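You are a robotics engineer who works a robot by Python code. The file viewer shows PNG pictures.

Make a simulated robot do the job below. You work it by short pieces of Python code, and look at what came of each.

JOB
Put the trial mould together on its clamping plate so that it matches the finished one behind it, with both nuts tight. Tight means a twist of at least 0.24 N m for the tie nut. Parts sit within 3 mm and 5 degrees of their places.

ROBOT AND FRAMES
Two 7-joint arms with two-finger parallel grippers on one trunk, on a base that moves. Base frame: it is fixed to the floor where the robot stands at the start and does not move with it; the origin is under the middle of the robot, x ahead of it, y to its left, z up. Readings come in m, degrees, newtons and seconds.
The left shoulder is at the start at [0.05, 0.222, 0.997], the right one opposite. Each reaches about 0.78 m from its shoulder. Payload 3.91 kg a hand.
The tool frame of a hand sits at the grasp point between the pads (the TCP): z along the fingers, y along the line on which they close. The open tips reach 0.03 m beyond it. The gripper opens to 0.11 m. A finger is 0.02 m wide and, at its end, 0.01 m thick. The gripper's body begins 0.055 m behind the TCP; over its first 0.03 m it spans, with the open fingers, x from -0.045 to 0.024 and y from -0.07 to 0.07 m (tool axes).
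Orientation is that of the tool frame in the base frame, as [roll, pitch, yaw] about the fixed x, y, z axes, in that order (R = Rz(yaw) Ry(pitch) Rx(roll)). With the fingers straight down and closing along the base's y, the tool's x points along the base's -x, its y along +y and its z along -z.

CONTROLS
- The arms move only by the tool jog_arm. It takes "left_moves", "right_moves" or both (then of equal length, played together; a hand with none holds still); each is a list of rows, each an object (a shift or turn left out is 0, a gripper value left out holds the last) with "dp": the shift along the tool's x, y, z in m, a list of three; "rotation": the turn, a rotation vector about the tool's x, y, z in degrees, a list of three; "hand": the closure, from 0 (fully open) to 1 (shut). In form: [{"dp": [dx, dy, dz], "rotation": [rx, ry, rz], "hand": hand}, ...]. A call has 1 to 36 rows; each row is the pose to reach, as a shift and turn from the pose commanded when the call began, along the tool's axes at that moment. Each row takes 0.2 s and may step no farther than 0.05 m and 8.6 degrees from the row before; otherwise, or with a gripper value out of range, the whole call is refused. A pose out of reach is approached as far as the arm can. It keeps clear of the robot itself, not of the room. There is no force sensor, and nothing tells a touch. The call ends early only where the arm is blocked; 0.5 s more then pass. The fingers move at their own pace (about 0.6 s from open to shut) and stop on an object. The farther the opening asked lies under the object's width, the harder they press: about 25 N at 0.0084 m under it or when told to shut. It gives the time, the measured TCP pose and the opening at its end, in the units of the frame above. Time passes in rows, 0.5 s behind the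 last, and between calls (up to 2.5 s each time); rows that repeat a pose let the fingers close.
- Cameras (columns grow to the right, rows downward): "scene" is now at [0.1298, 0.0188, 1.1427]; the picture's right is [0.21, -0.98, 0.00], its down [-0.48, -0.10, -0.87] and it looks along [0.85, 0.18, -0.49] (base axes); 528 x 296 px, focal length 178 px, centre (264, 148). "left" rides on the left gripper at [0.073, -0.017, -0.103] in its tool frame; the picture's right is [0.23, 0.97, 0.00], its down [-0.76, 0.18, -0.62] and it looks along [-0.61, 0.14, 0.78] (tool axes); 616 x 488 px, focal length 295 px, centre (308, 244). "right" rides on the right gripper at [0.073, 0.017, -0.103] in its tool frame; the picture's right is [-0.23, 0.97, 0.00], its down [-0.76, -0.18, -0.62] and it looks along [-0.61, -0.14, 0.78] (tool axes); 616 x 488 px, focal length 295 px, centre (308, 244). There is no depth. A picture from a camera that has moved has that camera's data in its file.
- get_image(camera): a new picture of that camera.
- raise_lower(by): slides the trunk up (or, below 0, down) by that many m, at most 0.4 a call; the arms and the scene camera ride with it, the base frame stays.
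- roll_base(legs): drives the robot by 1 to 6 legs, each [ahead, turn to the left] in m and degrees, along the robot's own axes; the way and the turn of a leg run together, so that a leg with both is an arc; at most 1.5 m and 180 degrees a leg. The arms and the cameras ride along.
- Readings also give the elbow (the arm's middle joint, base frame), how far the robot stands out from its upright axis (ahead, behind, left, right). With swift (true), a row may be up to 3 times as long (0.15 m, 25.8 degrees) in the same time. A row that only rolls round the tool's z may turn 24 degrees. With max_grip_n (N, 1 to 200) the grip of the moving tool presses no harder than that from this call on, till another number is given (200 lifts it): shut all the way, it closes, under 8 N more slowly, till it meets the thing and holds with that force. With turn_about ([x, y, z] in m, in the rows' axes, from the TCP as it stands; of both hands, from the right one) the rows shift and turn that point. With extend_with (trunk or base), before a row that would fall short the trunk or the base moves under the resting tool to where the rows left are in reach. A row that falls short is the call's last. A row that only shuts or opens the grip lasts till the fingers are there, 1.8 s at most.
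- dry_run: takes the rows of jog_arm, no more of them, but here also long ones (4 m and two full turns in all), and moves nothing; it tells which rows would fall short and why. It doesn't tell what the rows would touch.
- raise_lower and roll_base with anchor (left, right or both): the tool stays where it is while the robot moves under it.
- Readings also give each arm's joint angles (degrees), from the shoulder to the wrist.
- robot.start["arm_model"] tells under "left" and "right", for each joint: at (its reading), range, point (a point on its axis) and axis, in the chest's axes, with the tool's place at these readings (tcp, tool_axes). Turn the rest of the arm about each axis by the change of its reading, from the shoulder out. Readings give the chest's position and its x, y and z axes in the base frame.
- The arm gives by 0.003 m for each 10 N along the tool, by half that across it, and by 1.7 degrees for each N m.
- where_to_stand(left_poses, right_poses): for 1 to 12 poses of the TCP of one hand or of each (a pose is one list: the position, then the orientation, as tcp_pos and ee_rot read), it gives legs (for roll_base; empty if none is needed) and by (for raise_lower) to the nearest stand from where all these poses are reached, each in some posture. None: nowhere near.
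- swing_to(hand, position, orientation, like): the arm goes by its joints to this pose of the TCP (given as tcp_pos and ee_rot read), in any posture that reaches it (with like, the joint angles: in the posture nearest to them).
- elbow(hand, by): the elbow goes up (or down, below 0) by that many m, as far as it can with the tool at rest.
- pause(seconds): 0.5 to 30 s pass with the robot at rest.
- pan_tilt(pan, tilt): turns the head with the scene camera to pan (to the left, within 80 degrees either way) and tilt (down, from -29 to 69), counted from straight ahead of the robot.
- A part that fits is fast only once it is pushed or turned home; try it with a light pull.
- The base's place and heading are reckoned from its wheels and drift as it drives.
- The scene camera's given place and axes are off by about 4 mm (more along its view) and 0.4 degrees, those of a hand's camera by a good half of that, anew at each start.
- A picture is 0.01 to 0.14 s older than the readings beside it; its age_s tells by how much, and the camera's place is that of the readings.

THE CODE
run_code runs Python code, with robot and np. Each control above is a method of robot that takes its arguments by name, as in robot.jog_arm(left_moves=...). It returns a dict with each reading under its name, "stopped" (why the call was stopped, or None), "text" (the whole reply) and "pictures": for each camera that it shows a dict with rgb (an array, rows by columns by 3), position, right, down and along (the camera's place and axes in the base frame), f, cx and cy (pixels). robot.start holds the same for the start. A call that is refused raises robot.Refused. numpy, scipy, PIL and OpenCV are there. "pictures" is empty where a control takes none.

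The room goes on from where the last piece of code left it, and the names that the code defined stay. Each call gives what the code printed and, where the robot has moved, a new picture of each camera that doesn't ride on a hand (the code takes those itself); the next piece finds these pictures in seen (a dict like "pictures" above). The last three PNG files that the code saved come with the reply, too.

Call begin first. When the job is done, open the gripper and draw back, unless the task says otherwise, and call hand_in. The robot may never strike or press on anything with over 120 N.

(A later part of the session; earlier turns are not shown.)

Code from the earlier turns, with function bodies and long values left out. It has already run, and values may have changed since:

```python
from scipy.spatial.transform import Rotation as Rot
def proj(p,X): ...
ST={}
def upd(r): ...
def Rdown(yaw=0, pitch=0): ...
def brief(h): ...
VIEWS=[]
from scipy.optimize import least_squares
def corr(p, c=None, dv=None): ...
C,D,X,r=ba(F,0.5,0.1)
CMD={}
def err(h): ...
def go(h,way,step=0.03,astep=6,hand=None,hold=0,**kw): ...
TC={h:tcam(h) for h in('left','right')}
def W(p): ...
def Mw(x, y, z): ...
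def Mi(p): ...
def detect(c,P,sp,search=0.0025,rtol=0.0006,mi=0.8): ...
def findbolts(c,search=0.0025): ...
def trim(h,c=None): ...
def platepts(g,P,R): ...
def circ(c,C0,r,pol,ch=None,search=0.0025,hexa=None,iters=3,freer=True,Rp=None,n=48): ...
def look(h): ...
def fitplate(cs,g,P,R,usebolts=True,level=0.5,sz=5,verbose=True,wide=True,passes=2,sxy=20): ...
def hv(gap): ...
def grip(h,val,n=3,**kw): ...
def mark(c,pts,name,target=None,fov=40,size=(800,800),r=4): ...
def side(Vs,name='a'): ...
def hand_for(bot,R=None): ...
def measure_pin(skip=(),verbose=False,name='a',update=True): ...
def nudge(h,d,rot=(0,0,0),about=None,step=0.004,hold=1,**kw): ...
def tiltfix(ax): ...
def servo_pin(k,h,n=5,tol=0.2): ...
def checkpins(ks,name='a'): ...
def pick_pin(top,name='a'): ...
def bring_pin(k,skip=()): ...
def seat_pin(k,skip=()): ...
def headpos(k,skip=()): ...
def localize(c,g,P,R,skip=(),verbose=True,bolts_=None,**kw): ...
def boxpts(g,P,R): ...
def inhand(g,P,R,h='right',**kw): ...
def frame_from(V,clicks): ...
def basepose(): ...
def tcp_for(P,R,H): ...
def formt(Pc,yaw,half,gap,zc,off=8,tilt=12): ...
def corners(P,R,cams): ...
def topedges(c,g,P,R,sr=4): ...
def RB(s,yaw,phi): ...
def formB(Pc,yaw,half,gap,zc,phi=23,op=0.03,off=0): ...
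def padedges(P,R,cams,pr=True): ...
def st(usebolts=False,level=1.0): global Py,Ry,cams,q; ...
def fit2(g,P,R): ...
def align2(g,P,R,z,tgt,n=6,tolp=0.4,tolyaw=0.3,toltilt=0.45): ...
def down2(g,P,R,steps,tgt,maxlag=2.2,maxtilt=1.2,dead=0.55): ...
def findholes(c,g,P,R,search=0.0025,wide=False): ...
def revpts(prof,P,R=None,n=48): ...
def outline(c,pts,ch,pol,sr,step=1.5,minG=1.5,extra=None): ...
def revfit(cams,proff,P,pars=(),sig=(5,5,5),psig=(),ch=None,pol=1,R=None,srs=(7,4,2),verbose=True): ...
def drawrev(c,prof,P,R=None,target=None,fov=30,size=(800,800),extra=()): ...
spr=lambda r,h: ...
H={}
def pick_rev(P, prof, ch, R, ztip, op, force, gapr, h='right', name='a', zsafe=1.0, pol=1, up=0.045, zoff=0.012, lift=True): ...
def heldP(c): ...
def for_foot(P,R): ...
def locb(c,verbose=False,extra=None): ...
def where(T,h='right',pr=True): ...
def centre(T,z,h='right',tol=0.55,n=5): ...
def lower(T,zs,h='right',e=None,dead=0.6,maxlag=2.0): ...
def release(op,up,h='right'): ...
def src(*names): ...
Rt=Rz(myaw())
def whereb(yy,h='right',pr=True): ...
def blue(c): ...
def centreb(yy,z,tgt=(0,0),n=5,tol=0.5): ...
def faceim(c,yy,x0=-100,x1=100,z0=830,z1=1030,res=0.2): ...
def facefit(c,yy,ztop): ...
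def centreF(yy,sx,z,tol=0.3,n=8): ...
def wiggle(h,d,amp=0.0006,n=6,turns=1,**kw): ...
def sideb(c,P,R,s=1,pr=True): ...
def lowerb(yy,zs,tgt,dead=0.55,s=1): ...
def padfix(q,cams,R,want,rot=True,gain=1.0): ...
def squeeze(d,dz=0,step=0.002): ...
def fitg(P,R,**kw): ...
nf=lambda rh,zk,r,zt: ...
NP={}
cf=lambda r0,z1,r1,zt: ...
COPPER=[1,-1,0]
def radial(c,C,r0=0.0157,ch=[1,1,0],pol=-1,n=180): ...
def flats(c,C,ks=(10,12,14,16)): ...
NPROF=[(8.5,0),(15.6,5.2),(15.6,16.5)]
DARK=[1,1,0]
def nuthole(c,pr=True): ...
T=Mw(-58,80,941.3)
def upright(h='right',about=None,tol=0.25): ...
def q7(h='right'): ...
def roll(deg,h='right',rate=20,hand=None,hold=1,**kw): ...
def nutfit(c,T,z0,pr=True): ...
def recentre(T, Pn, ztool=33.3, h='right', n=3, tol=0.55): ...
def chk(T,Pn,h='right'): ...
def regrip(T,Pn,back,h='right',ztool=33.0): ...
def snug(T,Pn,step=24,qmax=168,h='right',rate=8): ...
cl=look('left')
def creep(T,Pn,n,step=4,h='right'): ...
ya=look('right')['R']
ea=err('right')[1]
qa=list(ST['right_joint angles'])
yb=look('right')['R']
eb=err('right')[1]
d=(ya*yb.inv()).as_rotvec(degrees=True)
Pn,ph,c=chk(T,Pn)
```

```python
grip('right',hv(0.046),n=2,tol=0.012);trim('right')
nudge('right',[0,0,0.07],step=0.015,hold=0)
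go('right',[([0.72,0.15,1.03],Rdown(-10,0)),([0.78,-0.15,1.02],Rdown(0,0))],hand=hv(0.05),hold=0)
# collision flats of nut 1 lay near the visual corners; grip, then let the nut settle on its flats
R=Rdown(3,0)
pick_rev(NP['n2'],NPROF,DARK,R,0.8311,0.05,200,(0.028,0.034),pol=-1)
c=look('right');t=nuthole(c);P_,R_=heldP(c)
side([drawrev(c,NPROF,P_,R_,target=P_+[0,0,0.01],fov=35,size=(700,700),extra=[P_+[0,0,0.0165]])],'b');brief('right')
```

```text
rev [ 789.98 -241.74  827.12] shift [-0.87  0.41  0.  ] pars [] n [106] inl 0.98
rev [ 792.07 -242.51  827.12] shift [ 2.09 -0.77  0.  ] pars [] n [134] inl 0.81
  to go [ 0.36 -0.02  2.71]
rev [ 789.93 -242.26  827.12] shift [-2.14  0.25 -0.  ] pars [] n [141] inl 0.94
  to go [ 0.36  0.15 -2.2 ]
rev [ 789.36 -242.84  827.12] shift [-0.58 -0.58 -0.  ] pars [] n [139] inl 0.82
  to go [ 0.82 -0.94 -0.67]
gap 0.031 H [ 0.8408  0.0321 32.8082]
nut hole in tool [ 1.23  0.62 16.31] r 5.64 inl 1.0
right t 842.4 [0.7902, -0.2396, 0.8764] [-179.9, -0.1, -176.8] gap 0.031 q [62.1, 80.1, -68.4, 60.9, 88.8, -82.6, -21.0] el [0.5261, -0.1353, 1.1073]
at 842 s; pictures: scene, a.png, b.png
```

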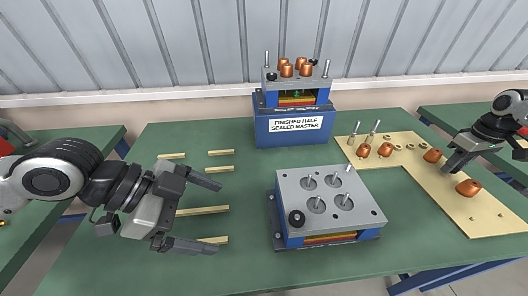

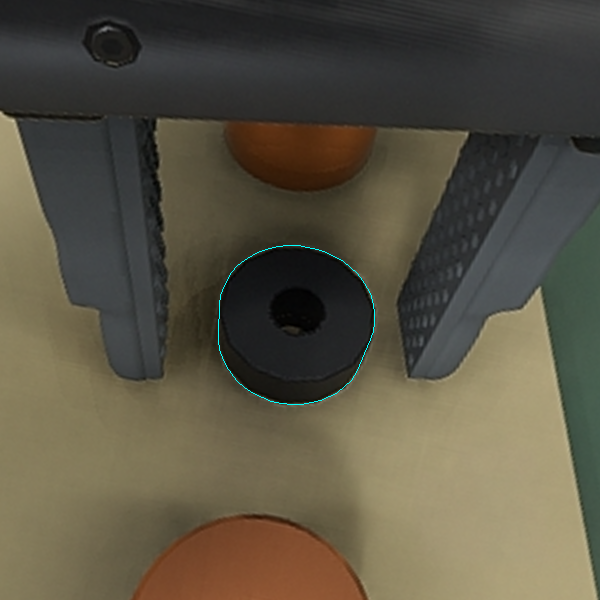

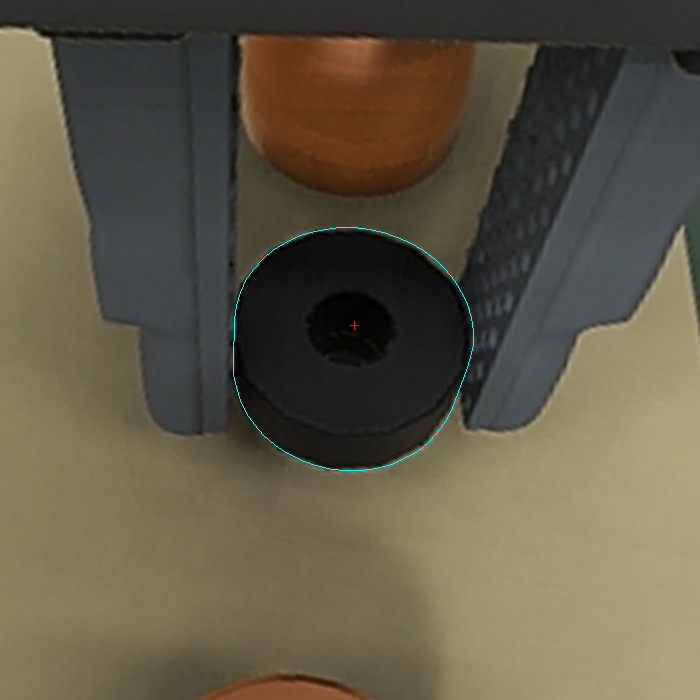

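```python
H['P'][0]=0.001;H['P'][1]=0.0004
T=Mw(58,-80,941.3)
nudge('right',[0,0,0.13],step=0.025,hold=0)
go('right',[for_foot([T[0],T[1],0.975],R)],hold=1);trim('right');brief('right')
e,c=where(T)
go('right',[for_foot([T[0],T[1],0.950],R)],step=0.01,hold=1)
upright(about=heldP(c)[0],tol=0.3)
e,c=centre(T,3.5,tol=0.45)
def slide(T,e,steps,maxlag=2.4):
    z0=e[2];tot=0
    for dz in steps:
        nudge('right',np.r_[-e[:2]*(np.abs(e[:2])>0.45)*0.6,-dz]/1000,tol=0.012,step=0.003);tot+=dz;e,c=where(T)
        lag=e[2]-(z0-tot)
        if lag>maxlag: print('contact, lag',round(lag,1));return e,c,False
    return e,c,True
e,c,ok=slide(T,e,[2,2,2,3,3,3,3,1.5,1.3,1.3,1.3,1.3,1.3])
P_,R_=heldP(c);cl=look('left')
side([drawrev(c,NPROF,P_,R_,target=P_,fov=50,size=(700,700),extra=[T]),drawrev(cl,NPROF,P_,R_,target=P_,fov=18,size=(700,700),extra=[T])],'a');brief('right')
```

```text
right t 847.1 [0.7763, 0.1182, 1.0067] [-179.9, -0.1, -176.8] gap 0.031 q [73.3, 61.6, -56.3, 117.7, 91.7, -110.4, 53.1] el [0.6124, -0.0948, 1.0937]
foot [-0.12  1.07 31.55] tilt [-0.02 -0.12] bolts 0 err [-0.7  0.2  0.6]
lean [ 0.07 -0.05  0.  ]
foot [ 1.2  -0.66 11.54] tilt [ 0.08 -0.01] bolts 0 err [0.8 0.5 1.3]
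foot [ 0.99 -0.76  4.24] tilt [0.1  0.07] bolts 0 err [1.4 0.  1.7]
foot [-0.97 -1.52  1.94] tilt [ 0.15 -0.08] bolts 0 err [ 0.2 -1.   1.9]
foot [-1.7   0.56  4.69] tilt [0.13 0.03] bolts 0 err [ 0.7 -0.   2.4]
foot [0.57 0.78 2.66] tilt [ 0.14 -0.04] bolts 0 err [ 0.5 -0.8  0.9]
foot [ 1.18 -0.68  2.9 ] tilt [0.13 0.05] bolts 0 err [ 0.3 -1.2  1.2]
foot [0.   1.45 2.23] tilt [ 0.   -0.04] bolts 0 err [ 0.5 -0.4  2. ]
foot [-0.55  0.81 -0.47] tilt [ 0.24 -0.1 ] bolts 0 err [0.1 0.6 0.2]
foot [ 0.92  0.73 -2.34] tilt [ 0.34 -0.27] bolts 0 err [-0.7  0.1  1.9]
foot [-0.45  0.28 -5.18] tilt [ 0.08 -0.14] bolts 0 err [-0.2  0.3  1. ]
foot [-0.61  0.17 -7.91] tilt [ 0.26 -0.13] bolts 0 err [ 0.4 -0.   2.1]
foot [ -0.18  -0.55 -11.6 ] tilt [0.11 0.  ] bolts 0 err [0.3 0.8 0.1]
foot [  0.16  -0.32 -14.73] tilt [ 0.27 -0.17] bolts 0 err [-1.7  1.4  0.5]
foot [  0.1   -0.29 -14.76] tilt [ 0.22 -0.13] bolts 0 err [-1.7  1.4  2. ]
foot [  0.1  -0.3 -14.8] tilt [ 0.18 -0.12] bolts 0 err [-1.8  1.5  3.3]
contact, lag 3.1
right t 856.6 [0.7758, 0.1188, 0.9585] [180.0, -0.2, -177.1] gap 0.0307 q [71.5, 64.1, -63.6, 118.7, 87.7, -102.4, 52.0] el [0.6014, -0.1009, 1.091]
at 857 s; pictures: scene, a.png
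```

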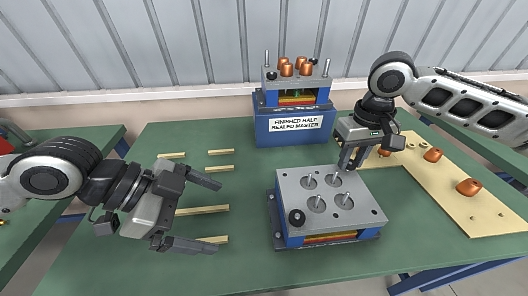

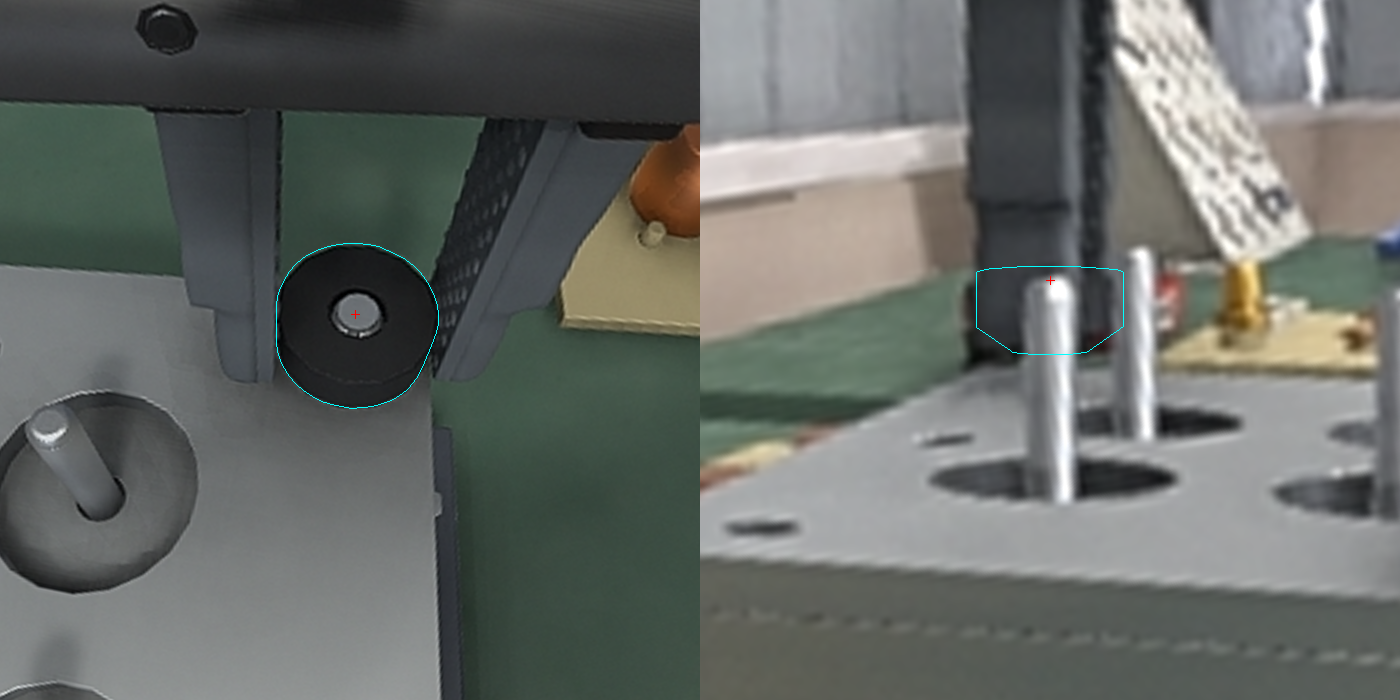

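```python
Pn,ph,c=chk(T,np.r_[T[:2],0.925])
nudge('right',[0,0,0.0012],tol=0.012)
roll(54,rate=9);Pn,ph,c=chk(T,Pn)
roll(54,rate=9);Pn,ph,c=chk(T,Pn)
Pn=regrip(T,Pn,324,ztool=33.3)
nudge('right',[0,0,-0.001],tol=0.012)
for k in range(3):
    roll(108,rate=14);Pn,ph,c=chk(T,Pn)
side([drawrev(c,NPROF,Pn,target=Pn+[0,0,0.01],fov=50,size=(700,700),extra=[T])],'a')
```

```text
nut foot z 925.99 inl 0.78 | stud off [ 0.03 -0.32] r 4.73 | flats 0.161 phase -9.5 n 52 | in tool [ 1.1  0.4 33.1]
roll 54 q [69.9, 63.7, -61.7, 118.6, 87.3, -103.2, 105.3] err [-1.8  1.1  1.8] [0.03 0.28 0.4 ] gap 0.0307 z 0.9582
   nut foot z 924.41 inl 0.98 | stud off [ 0.24 -0.63] r 4.06 | flats 0.165 phase -11.2 n 54 | in tool [-0.2  0.1 35.2]
roll 54 q [69.0, 63.7, -61.2, 118.7, 86.8, -103.2, 159.7] err [-1.5  0.1  4.5] [-0.02  0.32  0.1 ] gap 0.0306 z 0.9609
   nut foot z 924.39 inl 0.95 | stud off [ 0.34 -1.19] r 4.01 | flats 0.164 phase 10.4 n 53 | in tool [ 0.1  0.2 34.3]
spring-back -0.1
   nut foot z 924.41 inl 0.80 | stud off [ 1.66 -0.35] r 4.06 | flats 0.146 phase 10.4 n 71 | in tool [-0.1 -2.3 33.3]
   hand off by [-0.25  0.45 -0.7 ]
roll -324 q [73.1, 64.6, -65.7, 119.4, 87.8, -101.4, -163.6] err [ 0.3 -0.3  0.3] [-0.12 -0.08 -0.13] gap 0.0445 z 0.9576
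gap 0.0308 (array([ 0.6, -0.8,  0.4]), array([-0.36, -0.27, -0.23]))
roll 108 q [68.3, 63.7, -61.7, 119.2, 85.7, -102.5, -55.8] err [ 0.8 -0.4  0.9] [-0.26  0.05 -0.33] gap 0.0308 z 0.9572
   nut foot z 923.94 inl 0.89 | stud off [ 0.15 -0.03] r 4.06 | flats 0.129 phase 5.3 n 53 | in tool [-0.2  0.2 32.8]
roll 108 q [65.1, 63.2, -58.6, 119.3, 84.4, -103.2, 51.8] err [-0.1 -0.3  0.3] [-0.1  -0.04 -0.23] gap 0.0308 z 0.9566
   nut foot z 923.19 inl 0.93 | stud off [ 0.35 -0.45] r 4.01 | flats 0.133 phase -0.1 n 53 | in tool [-0.1  0.3 32.9]
roll 108 q [65.0, 62.9, -57.5, 119.1, 85.0, -104.2, 159.7] err [-0.2 -0.5 -0.2] [-0.07  0.11 -0.13] gap 0.0308 z 0.9561
   nut foot z 925.02 inl 0.53 | stud off [ 1.89 -0.54] r 5.05 | flats 0.133 phase -5.0 n 53 | in tool [ 1.3  0.6 30.7]
at 873 s; pictures: scene, a.png
```

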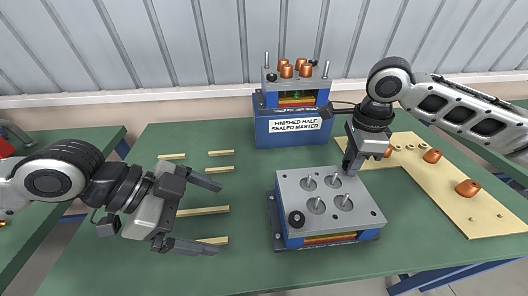

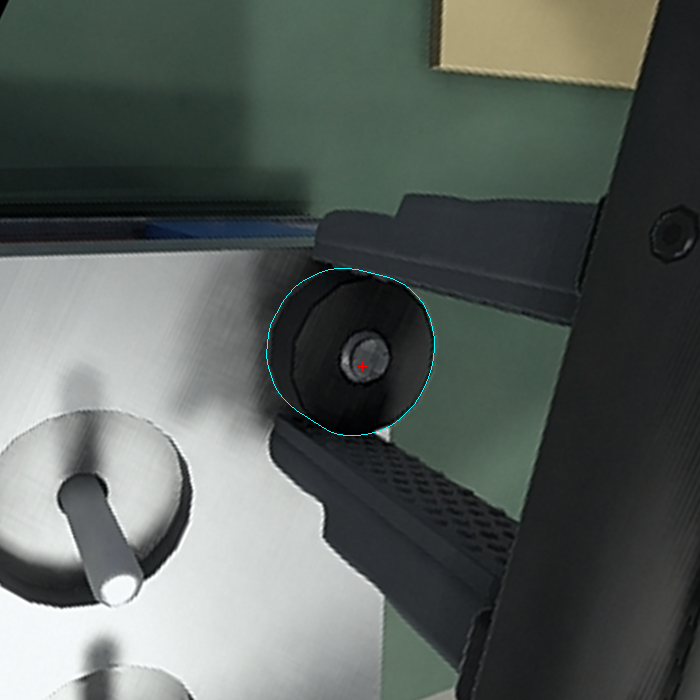

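```python
def nutfit(c,T,z0,pr=True):
    best=None
    for dx,dy in [(0,0)]+[(i,j) for i in(-1,0,1) for j in(-1,0,1) if i or j]+[(2*i,2*j) for i in(-1,0,1) for j in(-1,0,1) if i or j]:
        Cc,r,rms,inl=circ(c,T+[dx*0.001,dy*0.001,0],0.004,1,search=0.0012)
        sc=abs(r*1000-4.05)+rms+(1-inl)
        if best is None or sc<best[0]: best=(sc,Cc,r)
        if sc<0.22: break
    sc,Cc,r=best
    if sc>0.6: print('stud fit weak',round(sc,2))
    P,_,il=revfit([c],lambda:NPROF,np.r_[Cc[:2],z0/1000],sig=(0.02,0.02,8),ch=DARK,pol=-1,srs=(6,3,2),verbose=False)
    f,rr,n=flats(c,P+[0,0,0.0165],ks=(14,))
    if pr: print('   nut foot z %.2f inl %.2f | stud off'%(P[2]*1000,il),np.round((Cc-T)[:2]*1000,2),'r %.2f'%(r*1000),'| flats',f[14][0],'phase',f[14][1],'n',n,'| in tool',np.round(c['R'].inv().apply(P-c['tcp'])*1000,1))
    return P,f[14][1]
Pn,ph,c=chk(T,np.r_[T[:2],0.923])
Pn=regrip(T,Pn,317,ztool=33.3);g=ST['right_finger_gap']
nudge('right',[0,0,-0.0007],tol=0.012)
for k in range(2):
    roll(158.5,rate=16);Pn,ph,c=chk(T,Pn)
back=324 if g<0.0304 else 324-22
Pn=regrip(T,Pn,back,ztool=33.3)
nudge('right',[0,0,-0.0007],tol=0.012)
for k in range(2):
    roll(back/2,rate=16);Pn,ph,c=chk(T,Pn)
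```

```text
nut foot z 923.13 inl 0.95 | stud off [ 1.21 -1.74] r 4.00 | flats 0.136 phase -4.8 n 54 | in tool [-0.   0.2 32.6]
spring-back 0.0
   nut foot z 923.10 inl 0.88 | stud off [ 1.15 -1.77] r 4.00 | flats 0.121 phase -5.3 n 79 | in tool [-0.   0.2 32.8]
   hand off by [-0.04  0.17 -0.55]
roll -317 q [68.4, 63.8, -61.9, 119.3, 85.7, -102.3, -157.1] err [-1.   1.4  0.6] [-0.28 -0.21  0.04] gap 0.0436 z 0.9566
gap 0.0311 (array([-0.7,  1.1,  0.6]), array([-0.2 , -0.16, -0.26]))
roll 158.5 q [65.9, 63.3, -59.3, 119.1, 85.0, -103.1, 1.4] err [-1.   1.7  1.6] [ 0.06  0.03 -0.16] gap 0.0311 z 0.9569
   nut foot z 922.14 inl 0.97 | stud off [0.14 0.09] r 4.01 | flats 0.157 phase -10.3 n 53 | in tool [-0.1  0.3 33.4]
roll 158.5 q [63.9, 62.8, -56.6, 119.2, 84.5, -104.2, 159.6] err [ 0.1  1.2 -0.2] [ 0.09 -0.05 -0.06] gap 0.0311 z 0.9551
   nut foot z 921.70 inl 0.84 | stud off [ 0.05 -0.06] r 4.07 | flats 0.179 phase 11.2 n 55 | in tool [-1.1  0.  34.8]
spring-back 0.0
   nut foot z 921.73 inl 0.78 | stud off [-0.05 -0.71] r 4.03 | flats 0.168 phase 11.5 n 85 | in tool [-0.7 -0.  34.6]
   hand off by [-0.08 -0.04  0.8 ]
roll -302 q [69.5, 64.1, -63.1, 119.4, 86.0, -101.7, -141.9] err [-0.9  1.   0.1] [-0.23 -0.31  0.17] gap 0.0442 z 0.9556
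gap 0.0299 (array([-1.4,  2.2, -0.6]), array([-0.23, -0.31,  0.07]))
roll 151.0 q [65.6, 63.2, -58.8, 119.1, 84.9, -103.2, 8.8] err [-0.3  0.5  0.5] [-0.11  0.01  0.17] gap 0.0299 z 0.9553
   nut foot z 920.79 inl 0.99 | stud off [0.22 0.16] r 4.05 | flats 0.128 phase -10.9 n 52 | in tool [-0.4  0.2 34. ]
roll 151.0 q [63.1, 62.7, -56.1, 119.1, 84.1, -104.1, 159.5] err [-0.1  1.9  0.4] [ 0.15 -0.06  0.07] gap 0.0299 z 0.9552
   nut foot z 920.45 inl 0.93 | stud off [-0.2  -0.47] r 4.01 | flats 0.132 phase -7.0 n 51 | in tool [-0.1  0.2 33.4]
at 896 s; pictures: scene
```

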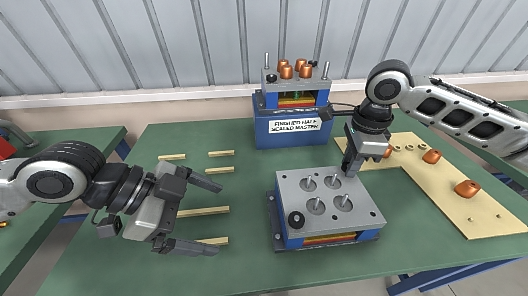

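```python
Pn=regrip(T,Pn,324,ztool=33.3)
nudge('right',[0,0,-0.0005],tol=0.012)
Pn,c,ok=snug(T,Pn,step=54,rate=11)
if not ok:
    Pn=regrip(T,Pn,324,ztool=33.3)
    Pn,c,ok=snug(T,Pn,step=18,rate=6)
side([drawrev(c,NPROF,Pn,target=Pn+[0,0,0.01],fov=50,size=(700,700),extra=[T])],'a')
```

```text
spring-back 0.0
   nut foot z 920.44 inl 0.84 | stud off [ 0.11 -0.35] r 4.01 | flats 0.14 phase -9.2 n 88 | in tool [-1.7  0.3 34.2]
   hand off by [ 0.16 -0.01 -0.49]
roll -324 q [68.4, 64.1, -62.2, 119.3, 85.7, -101.8, -164.3] err [-0.3  0.4  0.6] [ 0.14 -0.23  0.21] gap 0.044 z 0.9539
gap 0.0297 (array([-1.4, -0.1,  0.5]), array([ 0.37, -0.05,  0.4 ]))
roll 54 q [69.1, 64.3, -62.7, 119.2, 86.4, -101.6, -110.7] err [-1.1  1.5  1.6] [0.49 0.07 0.6 ] gap 0.0297 z 0.9544
   nut foot z 920.33 inl 0.93 | stud off [-0.19  0.15] r 4.12 | flats 0.155 phase -9.9 n 50 | in tool [-0.1  0.1 33.7]
roll 54 q [65.8, 63.7, -60.3, 119.2, 84.7, -101.8, -56.6] err [-0.6  1.9  1.4] [0.55 0.13 0.3 ] gap 0.0297 z 0.9542
   nut foot z 920.04 inl 0.73 | stud off [0.08 0.11] r 4.03 | flats 0.16 phase -12.6 n 50 | in tool [ 0.4  0.2 33.1]
roll 54 q [63.9, 63.3, -58.0, 119.3, 84.1, -102.6, -2.7] err [ 0.1  2.5 -0.2] [ 0.49 -0.04  0.3 ] gap 0.0297 z 0.9526
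   nut foot z 919.38 inl 0.98 | stud off [0.29 0.26] r 4.05 | flats 0.183 phase 9.7 n 50 | in tool [ 0.2  0.2 33.7]
roll 54 q [63.7, 63.3, -57.8, 119.2, 83.9, -102.7, 51.1] err [-0.2  0.7  0.3] [ 0.54 -0.22  0.21] gap 0.0297 z 0.9531
   nut foot z 919.28 inl 0.51 | stud off [ 1.37 -0.89] r 4.07 | flats 0.169 phase 7.5 n 51 | in tool [-0.8 -0.1 35.2]
roll 54 q [64.6, 63.5, -58.3, 119.3, 84.3, -102.9, 105.5] err [-0.5  0.2  0.1] [ 0.42 -0.27  0.01] gap 0.0297 z 0.9529
   nut foot z 919.13 inl 0.80 | stud off [ 1.74 -1.23] r 4.06 | flats 0.174 phase 5.3 n 51 | in tool [-0.2 -0.1 34.4]
roll 54 q [62.7, 62.9, -55.9, 119.4, 83.7, -104.0, 159.3] err [-1.1  0.1 -1. ] [ 0.31 -0.19  0.11] gap 0.0297 z 0.9518
   nut foot z 918.96 inl 0.90 | stud off [ 1.47 -0.72] r 4.00 | flats 0.134 phase 2.7 n 50 | in tool [ 0.   0.1 33.7]
spring-back -0.1
   nut foot z 919.04 inl 0.87 | stud off [1.36 0.39] r 3.98 | flats 0.133 phase 2.1 n 80 | in tool [ 1.6 -0.  34.1]
   hand off by [ 0.66  0.15 -0.28]
roll -324 q [66.0, 63.7, -61.0, 119.2, 84.3, -101.5, -164.4] err [ 0.6  0.9 -0.3] [-0.15  0.03 -0.07] gap 0.0442 z 0.9523
gap 0.0299 (array([ 0.3,  1.2, -0.3]), array([-0.07,  0.1 ,  0.02]))
roll 18 q [65.4, 63.6, -60.2, 119.2, 84.2, -101.9, -146.2] err [ 0.4  1.2 -0.4] [ 0.03  0.28 -0.28] gap 0.0299 z 0.9522
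   nut foot z 919.03 inl 0.84 | stud off [ 0.89 -0.18] r 4.16 | flats 0.172 phase 8.8 n 49 | in tool [-0.5  0.1 33.5]
roll 18 q [64.8, 63.4, -59.5, 119.1, 84.0, -102.2, -128.6] err [ 0.4  1.2 -0.4] [-0.08  0.19 -0.07] gap 0.0299 z 0.9522
   nut foot z 919.03 inl 0.88 | stud off [-0.18  0.13] r 4.17 | flats 0.179 phase -8.7 n 51 | in tool [-0.7  0.1 33.8]
roll 18 q [64.1, 63.3, -58.7, 119.1, 83.9, -102.5, -110.6] err [ 0.4  1.2 -0.5] [-0.03  0.15  0.02] gap 0.0299 z 0.9521
   nut foot z 918.97 inl 0.94 | stud off [-0.25  0.3 ] r 4.17 | flats 0.179 phase -1.2 n 51 | in tool [-1.   0.  34.2]
roll 18 q [63.5, 63.2, -58.0, 119.3, 83.5, -102.7, -92.8] err [ 0.3  1.2 -0.5] [-0.   -0.03  0.32] gap 0.0299 z 0.9521
   nut foot z 918.85 inl 0.77 | stud off [ 0.08 -0.02] r 4.05 | flats 0.165 phase 6.8 n 51 | in tool [-0.3  0.2 33.2]
roll 18 q [62.9, 63.0, -57.2, 119.3, 83.3, -103.0, -75.1] err [ 0.3  1.2 -0.5] [0.07 0.08 0.52] gap 0.0299 z 0.9521
   nut foot z 918.78 inl 0.79 | stud off [0.04 0.16] r 4.05 | flats 0.169 phase -10.7 n 51 | in tool [-0.2  0.2 33.1]
roll 18 q [64.0, 63.2, -58.4, 119.3, 83.8, -102.6, -57.2] err [ 0.3  1.3 -0.6] [0.   0.06 0.72] gap 0.0299 z 0.952
   nut foot z 918.72 inl 0.62 | stud off [0.21 0.11] r 4.01 | flats 0.154 phase -2.8 n 51 | in tool [ 0.   0.2 32.8]
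RESISTS
at 924 s; pictures: scene, a.png
```

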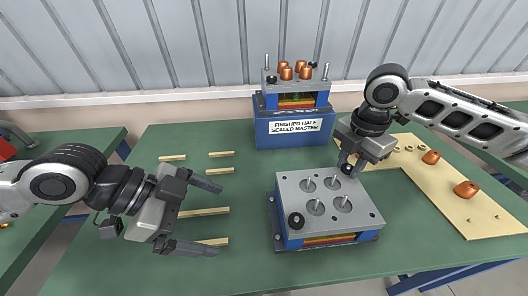

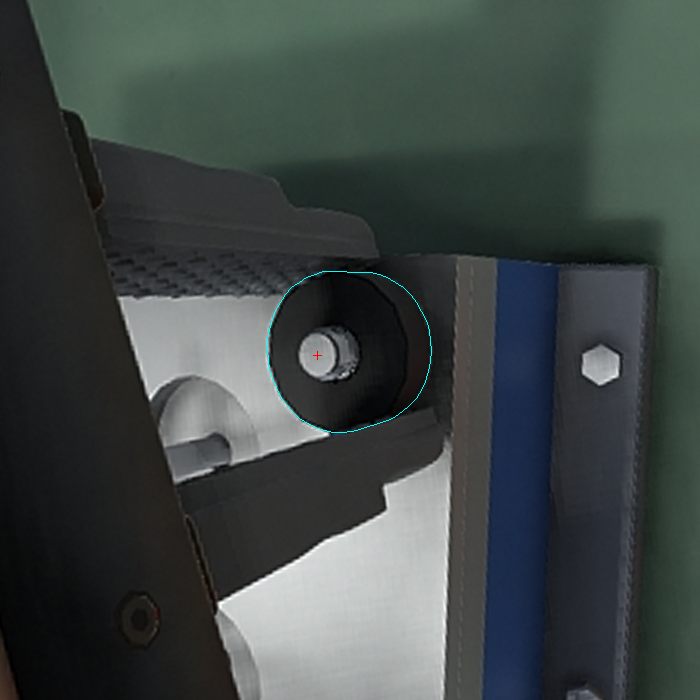

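```python
Pn,c=creep(T,Pn,20)
```

```text
q7 -53.4 lag 0.82 0.83 gap 0.0299 phase -6.3 z 918.77
q7 -49.3 lag 0.92 0.81 gap 0.0301 phase -9.6 z 918.76
q7 -45.4 lag 0.82 0.87 gap 0.0301 phase 12.3 z 918.74
q7 -40.9 lag 0.42 0.47 gap 0.0301 phase 9.4 z 918.73
q7 -37.1 lag 0.72 0.65 gap 0.0306 phase 9.7 z 918.70
q7 -32.7 lag 0.12 0.23 gap 0.0309 phase 9.0 z 918.64
q7 -28.8 lag 0.32 0.25 gap 0.0311 phase 8.0 z 918.67
q7 -24.7 lag 0.12 0.20 gap 0.0312 phase 7.2 z 918.58
q7 -20.9 lag 0.52 0.45 gap 0.0311 phase 8.2 z 918.53
q7 -16.3 lag -0.28 -0.14 gap 0.0308 phase 7.8 z 918.44
q7 -12.4 lag -0.07 -0.04 gap 0.0304 phase 7.5 z 918.46
q7 -8.9 lag 0.22 0.26 gap 0.03 phase 8.3 z 918.55
q7 -5.5 lag 0.92 0.92 gap 0.03 phase 7.0 z 918.48
q7 -1.5 lag 0.82 0.79 gap 0.0305 phase 7.7 z 918.50
q7 2.8 lag 0.43 0.54 gap 0.0307 phase 7.1 z 918.55
q7 6.8 lag 0.42 0.41 gap 0.0312 phase 6.5 z 918.42
q7 11.0 lag 0.22 0.20 gap 0.0313 phase 6.2 z 918.48
q7 15.2 lag 0.13 0.09 gap 0.0312 phase 5.8 z 918.47
q7 19.1 lag 0.23 0.13 gap 0.031 phase 6.8 z 918.63
q7 23.2 lag 0.03 -0.01 gap 0.0307 phase 6.3 z 918.56
at 938 s; pictures: scene
```

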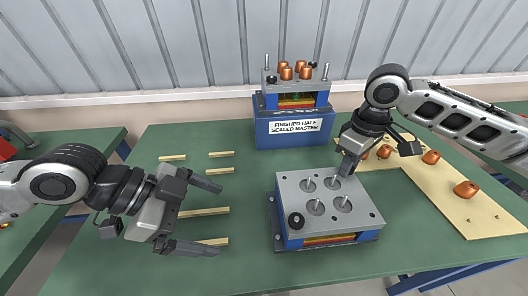

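```python
def twist(h='right'):
    ya=look(h)['R'];ea=err(h)[1];VIEWS.pop()
    grip(h,hv(0.036),n=3,tol=0.012)
    yb=look(h)['R'];eb=err(h)[1];VIEWS.pop()
    d=(ya*yb.inv()).as_rotvec(degrees=True);print('spring-back',np.round(d,2),ea-eb,'twist Nm %.2f'%(d[2]/1.7))
Pn,c=creep(T,Pn,1,step=3)
Pn,c=creep(T,Pn,4,step=1.4)
twist();Pn,ph,c=chk(T,Pn)
side([drawrev(c,NPROF,Pn,target=Pn+[0,0,0.01],fov=50,size=(700,700),extra=[T])],'a')
```

```text
q7 26.1 lag 0.02 0.13 gap 0.0302 phase 5.8 z 918.42
q7 27.7 lag -0.18 -0.03 gap 0.0299 phase 5.7 z 918.58
q7 28.8 lag 0.22 0.15 gap 0.0299 phase 5.8 z 918.51
q7 29.6 lag 0.62 0.79 gap 0.0296 phase 6.5 z 918.57
q7 31.4 lag 0.52 0.57 gap 0.0301 phase 5.7 z 918.44
spring-back [-0.07 -0.07  0.64] [0.  0.  0.7] twist Nm 0.38
   nut foot z 918.49 inl 0.82 | stud off [ 0.34 -0.04] r 4.04 | flats 0.158 phase 6.0 n 68 | in tool [-1.1  0.1 33.9]
at 942 s; pictures: scene, a.png
```

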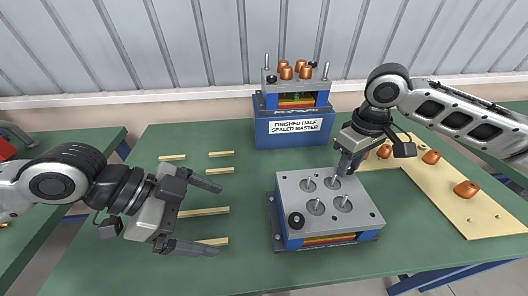

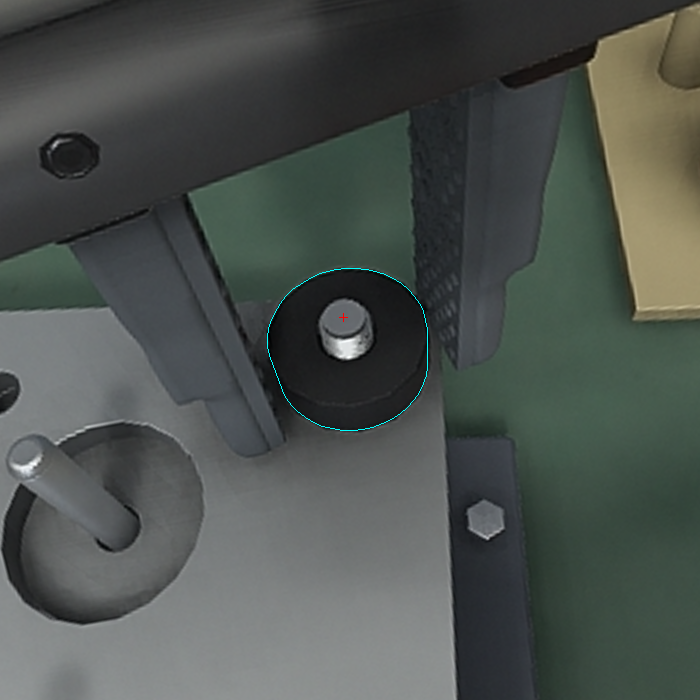

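```python
Pn2=Pn.copy();ph2=ph
grip('right',hv(0.046),n=2,tol=0.012);trim('right')
nudge('right',[0,0,0.06],step=0.015,hold=0)
T=Mw(-58,80,941.3);R=Rdown(31,0)
go('right',[([T[0],T[1],1.015],R)],hold=1);trim('right')
go('right',[([T[0],T[1],0.985],R)],step=0.012,hold=1)
Pn,ph,c=recentre(T,np.r_[T[:2],0.9185],ztool=60,n=1,tol=1)
nudge('right',[0,0,-0.025],step=0.008)
Pn,ph,c=recentre(T,Pn,ztool=33.3);trim('right',c)
grip('right',1.0,n=3,max_grip_n=200,tol=0.012);print('gap',ST['right_finger_gap'],err('right'))
Pn,c=creep(T,Pn,5,step=1.4)
Pn,c=creep(T,Pn,7,step=4)
Pn,c=creep(T,Pn,4,step=1.3)
twist();Pn,ph,c=chk(T,Pn)
```

```text
nut foot z 918.48 inl 0.96 | stud off [-0.17 -1.11] r 4.05 | flats 0.15 phase 12.3 n 87 | in tool [-0.8  1.5 67.1]
   hand off by [0.3  0.47 1.53]
   nut foot z 918.55 inl 0.82 | stud off [1.12 0.88] r 4.06 | flats 0.143 phase 12.1 n 95 | in tool [-0.3  1.6 37. ]
   hand off by [-0.22  0.12  0.26]
gap 0.0304 (array([-0.6,  0.2, -0.5]), array([ 0.05,  0.03, -0.03]))
q7 70.2 lag 0.87 0.86 gap 0.0298 phase 11.3 z 918.49
q7 71.7 lag 0.67 0.64 gap 0.03 phase 11.2 z 918.42
q7 72.9 lag 0.97 1.02 gap 0.0302 phase 11.0 z 918.49
q7 74.4 lag 0.77 0.91 gap 0.0302 phase 10.8 z 918.50
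q7 75.8 lag 0.87 0.94 gap 0.0298 phase 10.7 z 918.53
q7 80.1 lag 0.67 0.72 gap 0.0306 phase 10.4 z 918.48
q7 84.5 lag 0.27 0.22 gap 0.0309 phase 9.6 z 918.42
q7 88.0 lag 0.67 0.61 gap 0.0312 phase 9.0 z 918.43
q7 92.3 lag 0.37 0.35 gap 0.0312 phase 9.2 z 918.55
q7 96.4 lag 0.27 0.31 gap 0.0311 phase 9.5 z 918.55
q7 100.4 lag 0.27 0.26 gap 0.0309 phase 9.6 z 918.56
q7 104.6 lag 0.07 0.03 gap 0.0303 phase 9.6 z 918.50
q7 105.8 lag -0.03 0.22 gap 0.0302 phase 9.7 z 918.48
q7 107.3 lag -0.03 0.05 gap 0.0301 phase 9.9 z 918.49
q7 108.2 lag 0.47 0.40 gap 0.0301 phase 9.7 z 918.51
q7 109.1 lag 0.77 0.68 gap 0.0301 phase 9.2 z 918.51
spring-back [-0.11 -0.17  0.63] [0.  0.  0.8] twist Nm 0.37
   nut foot z 918.55 inl 0.96 | stud off [-0.03  0.09] r 4.02 | flats 0.189 phase 9.9 n 69 | in tool [-0.6  0.2 32.1]
at 962 s; pictures: scene
```

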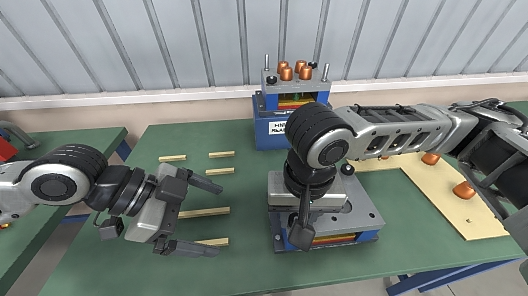

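```python
NUTS=dict(n1=(Pn.copy(),ph),n2=(Pn2,ph2))
grip('right',hv(0.046),n=2,tol=0.012);trim('right')
nudge('right',[0,0,0.06],step=0.015,hold=0)
go('right',[(Mw(10,0,1015),Rdown(0,0))],hand=hv(0.1),hold=1);trim('right')
ca=look('right')
go('right',[(Mw(10,-50,1015),Rdown(0,0))],hold=1);cb=look('right')
go('right',[(Mw(10,50,1015),Rdown(0,0))],hold=1);cc=look('right')
PG,RG,cams=fitplate([ca,cb,cc],'g',Mw(-0.3,-0.2,919.3),Rt,usebolts=True,level=0.02,sz=0.2);print(Mi(PG))
PINS={}
for k,(x,y) in dict(FL=(-28,30),BL=(28,30),FR=(-28,-30),BR=(28,-30)).items():
    obs=[]
    for c in cams:
        Cc,r,rms,inl=circ(c,Mw(x,y,950.5),0.0035,1,search=0.0015)
        if inl>0.6: obs.append((np.round(Mi(Cc)[:2]-[x,y],2),round(r*1000,2),round(inl,2)))
    print(k,obs)
side([mark(c,boxpts('g',PG,RG)+[Mw(x,y,950.5) for x in(-28,28) for y in(-30,30)],None,target=PG,fov=75,size=(640,640)) for c in cams],'a')
```

```text
plate [720.6 198.1 919. ] [ 0.   -0.01 -1.12] sd [0.43 0.47 0.19 0.02 0.02 0.04] cost 64.3 [(['gFR', 'gFM', 'gBM'], [], 98), (['gBL', 'gFR', 'gBM'], [], 94), (['gBL', 'gFR', 'gBM'], [], 121)] camshift [[-0.3, -0.2, 0.7], [0.0, -0.3, -0.4], [0.2, 0.6, 0.2]]
[  0.0476  -0.2197 919.2676]
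FL [(array([-0.11,  0.34]), np.float64(2.61), np.float64(0.94)), (array([0.74, 0.39]), np.float64(3.28), np.float64(0.85)), (array([-0.06,  0.37]), np.float64(2.65), np.float64(0.96))]
BL [(array([0.34, 0.4 ]), np.float64(2.88), np.float64(0.6)), (array([0.35, 0.38]), np.float64(2.93), np.float64(0.65))]
FR [(array([0.07, 0.32]), np.float64(2.63), np.float64(0.9)), (array([0.09, 0.18]), np.float64(2.63), np.float64(0.9)), (array([0.09, 0.27]), np.float64(2.64), np.float64(0.98))]
BR [(array([0.25, 0.25]), np.float64(2.73), np.float64(0.65)), (array([0.41, 0.14]), np.float64(2.84), np.float64(0.71))]
at 967 s; pictures: scene, a.png
```

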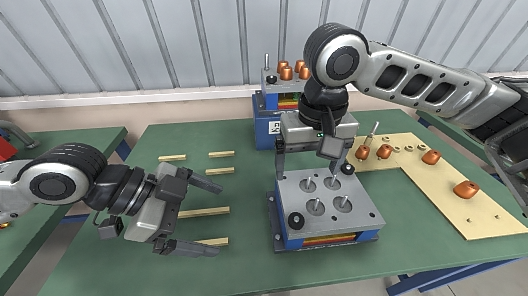

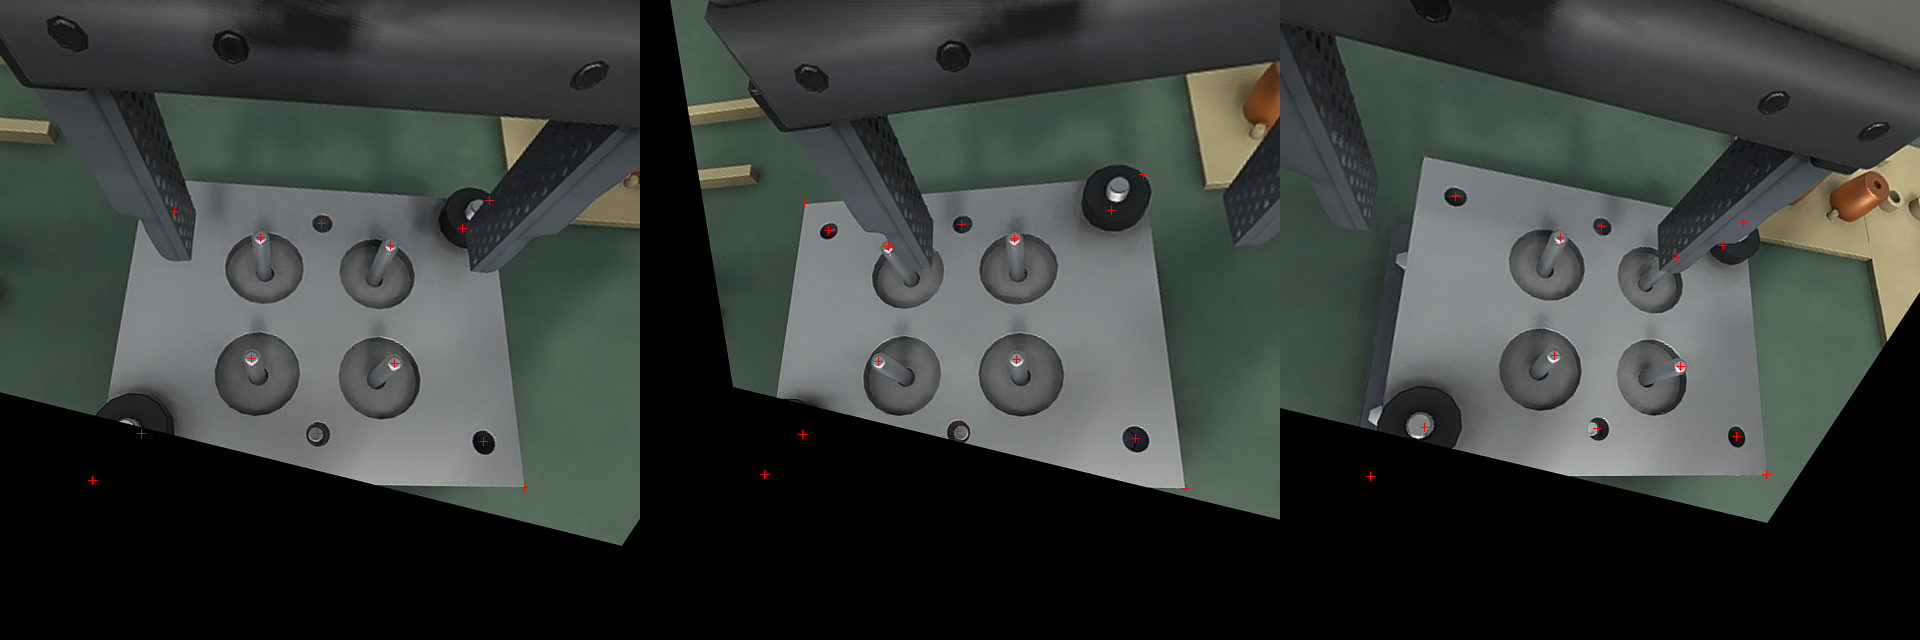

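```python
LM={k:(P,dict(r=0.0054,pol=-1),0.0006) for k,P in platepts('g',PG,RG).items() if k in('gBL','gFR','gBM','gFM')}
LM['sFL']=(Mw(-58,80,941.3),dict(r=0.00405,pol=1),0.0002);LM['sBR']=(Mw(58,-80,941.3),dict(r=0.00405,pol=1),0.0002)
def locb(c,verbose=False,extra=None):
    b={k:(W(X[k]),uv) for k,uv in findbolts(c).items()}
    for k,(P,sp,rt) in LM.items():
        q=detect(c,P,sp,search=0.0025 if k[0]=='g' else 0.0015,rtol=rt)
        if q is not None and np.linalg.norm(q-P)<0.003: b[k]=(P,proj(c,q))
    def res(dv):
        w=corr(c,np.zeros(7),dv);return np.r_[np.ravel([(proj(w,P)-uv)/0.25 for k,(P,uv) in b.items()]),dv/np.array([1.0]*3+[0.05]*3)]
    dv=least_squares(res,np.zeros(6),loss='soft_l1',f_scale=2).x;q=corr(c,np.zeros(7),dv);q['R']=Rot.from_rotvec(np.radians(dv[3:]))*c['R'];q['tcp']=q['position']-q['R'].apply(TC[c['hand']][0]);q['nb']=len(b)
    if verbose: print('  locb',list(b),np.round(dv,2))
    return q
for c in(ca,cb,cc): locb(c,True)
CPROF=[(19.5,0),(19.7,10),(19.2,19),(15.0,40)]
CP={k:np.r_[W(X[k])[:2],0.8272] for k in('c1','c2','c3','c4')}
R=Rdown(0,0)
go('right',[([0.76,0.05,1.02],R)],hand=hv(0.06))
pick_rev(CP['c4'],CPROF,COPPER,R,0.8272+0.0112,0.058,200,(0.035,0.042),up=0.05)
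def corehole(c,pr=True):
    P,Rn=heldP(c);Cc,r,rms,inl=circ(c,P+Rn.apply([0,0,0.040]),0.0045,-1,ch=[1,0,0],search=0.002,Rp=Rn.as_matrix())
    t=Rn.inv().apply(Cc-P)*1000
    if pr: print('top hole off the model by',np.round(t[:2],2),'r',round(r*1000,2),'inl',round(inl,2))
    return t
c=look('right');corehole(c);P_,R_=heldP(c)
revfit([c],lambda:CPROF,P_,sig=(3,3,0.3),ch=COPPER,srs=(4,2));print(P_*1000)
side([drawrev(c,CPROF,P_,R_,target=P_+[0,0,0.02],fov=45,size=(700,700),extra=[P_+[0,0,0.04]])],'b');brief('right')
```

```text
locb ['gFR', 'gFM', 'gBM'] [-0.26 -0.35  0.43 -0.01  0.01  0.01]
  locb ['gBL', 'gFR', 'gBM', 'sBR'] [-0.08 -0.45 -0.85  0.02 -0.   -0.01]
  locb ['gBL', 'gFR', 'gFM', 'gBM'] [ 0.37  0.67 -0.    0.02 -0.01 -0.04]
rev [ 728.53 -233.59  827.2 ] shift [2.01 0.23 0.  ] pars [] n [156] inl 0.75
rev [ 727.47 -234.2   827.2 ] shift [-1.06 -0.61  0.  ] pars [] n [179] inl 0.62
  to go [ 0.88 -1.4   3.3 ]
rev [ 727.49 -233.59  827.2 ] shift [0.02 0.61 0.  ] pars [] n [194] inl 0.74
  to go [ 0.5   1.36 -1.51]
rev [ 727.77 -232.73  827.2 ] shift [0.28 0.86 0.  ] pars [] n [186] inl 0.69
  to go [-0.86 -1.2  -0.04]
gap 0.0398 H [-0.7802 -0.063  40.661 ]
top hole off the model by [-0.55  0.13] r 4.67 inl 1.0
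rev [ 725.78 -232.44  843.2 ] shift [-0.99  0.51  1.46] pars [] n [132] inl 0.8
[ 726.7709 -232.9539  841.7324]
right t 978.3 [0.7263, -0.2335, 0.8816] [179.8, 0.2, 179.9] gap 0.0398 q [58.7, 94.3, -74.4, 78.2, 95.7, -75.1, -14.2] el [0.4602, -0.1447, 1.1421]
at 978 s; pictures: scene, a.png, b.png
```

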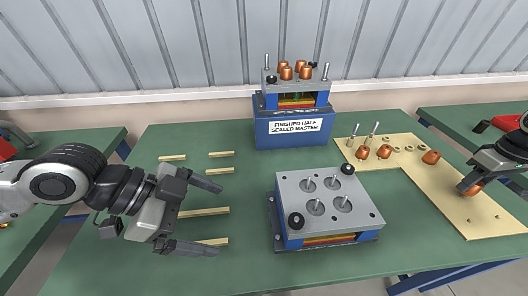

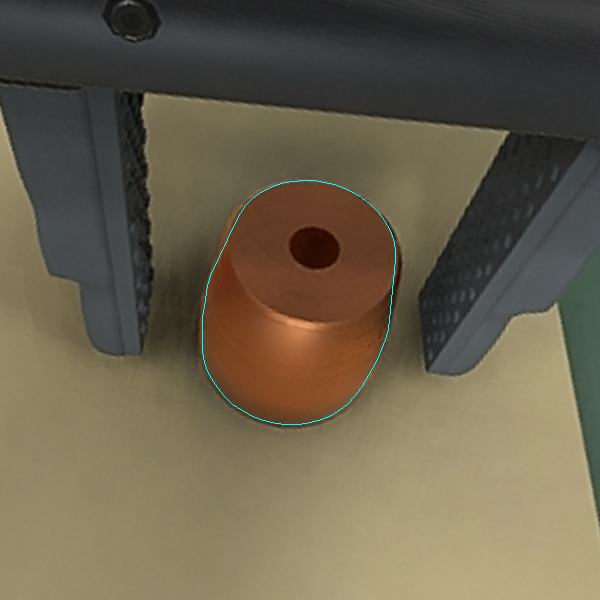

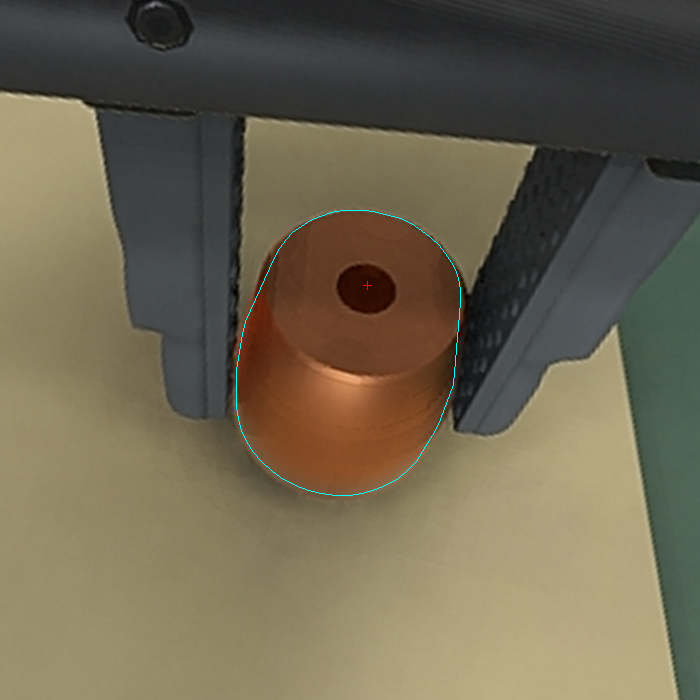

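```python
cf=lambda r0,z1,r2,r3,zt:[(r0,0),(r0,z1),(r2,(z1+zt)/2),(r3,zt)]
go('left',[(W([0.735,0.43,0.985]),Rdown(-90,45))],hold=0,step=0.02);trim('left')
T=Mw(28.2,30.25,950.5)
nudge('right',[0,0,0.135],step=0.025,hold=0)
go('right',[for_foot([T[0],T[1],0.975],R)],hold=1);trim('right');brief('right')
e,c=where(T)
go('right',[for_foot([T[0],T[1],0.960],R)],step=0.01,hold=1)
e,c=centre(T,4,tol=0.5)
P_,R_=heldP(c);cl=locb(look('left'),True)
P2,pars,inl=revfit([c,cl],cf,P_,pars=(20,12,18.8,15.3,40),sig=(3,3,3),psig=(1,6,2,2,1),ch=COPPER,srs=(4,2));print((P2-P_)*1000)
side([drawrev(c,cf(*pars),P2,R_,target=P_+[0,0,0.02],fov=50,size=(700,700),extra=[T]),drawrev(cl,cf(*pars),P2,R_,target=P_+[0,0,0.01],fov=22,size=(700,700),extra=[T,P2])],'a');brief('right')
```

```text
right t 984.8 [0.7501, 0.227, 1.0182] [179.8, 0.2, 179.9] gap 0.0398 q [75.2, 42.6, -57.9, 122.0, 92.2, -114.2, 79.2] el [0.6813, -0.0267, 1.09]
foot [ 2.36 -1.53 27.77] tilt [-0.15  0.06] bolts 2 err [-0.7  0.  -0.6]
foot [ 0.76 -0.09  9.12] tilt [ 0.53 -0.1 ] bolts 3 err [1.  1.5 0.3]
foot [0.27 0.39 4.22] tilt [ 0.46 -0.13] bolts 3 err [0.4 1.5 1. ]
  locb ['hFL', 'hBL'] [-0.6   1.62 -0.2   0.01 -0.01 -0.01]
rev [749.02 228.51 955.71] shift [-0.61  0.16  1.22] pars [19.93 14.24 18.23 16.25 38.4 ] n [131, 81] inl 0.91
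[-0.6116  0.1569  1.2203]
right t 986.5 [0.7484, 0.2295, 0.9965] [179.8, -0.3, 179.9] gap 0.0398 q [78.8, 45.2, -66.2, 122.8, 92.3, -107.4, 78.7] el [0.6757, -0.0358, 1.0992]
at 987 s; pictures: scene, a.png
```

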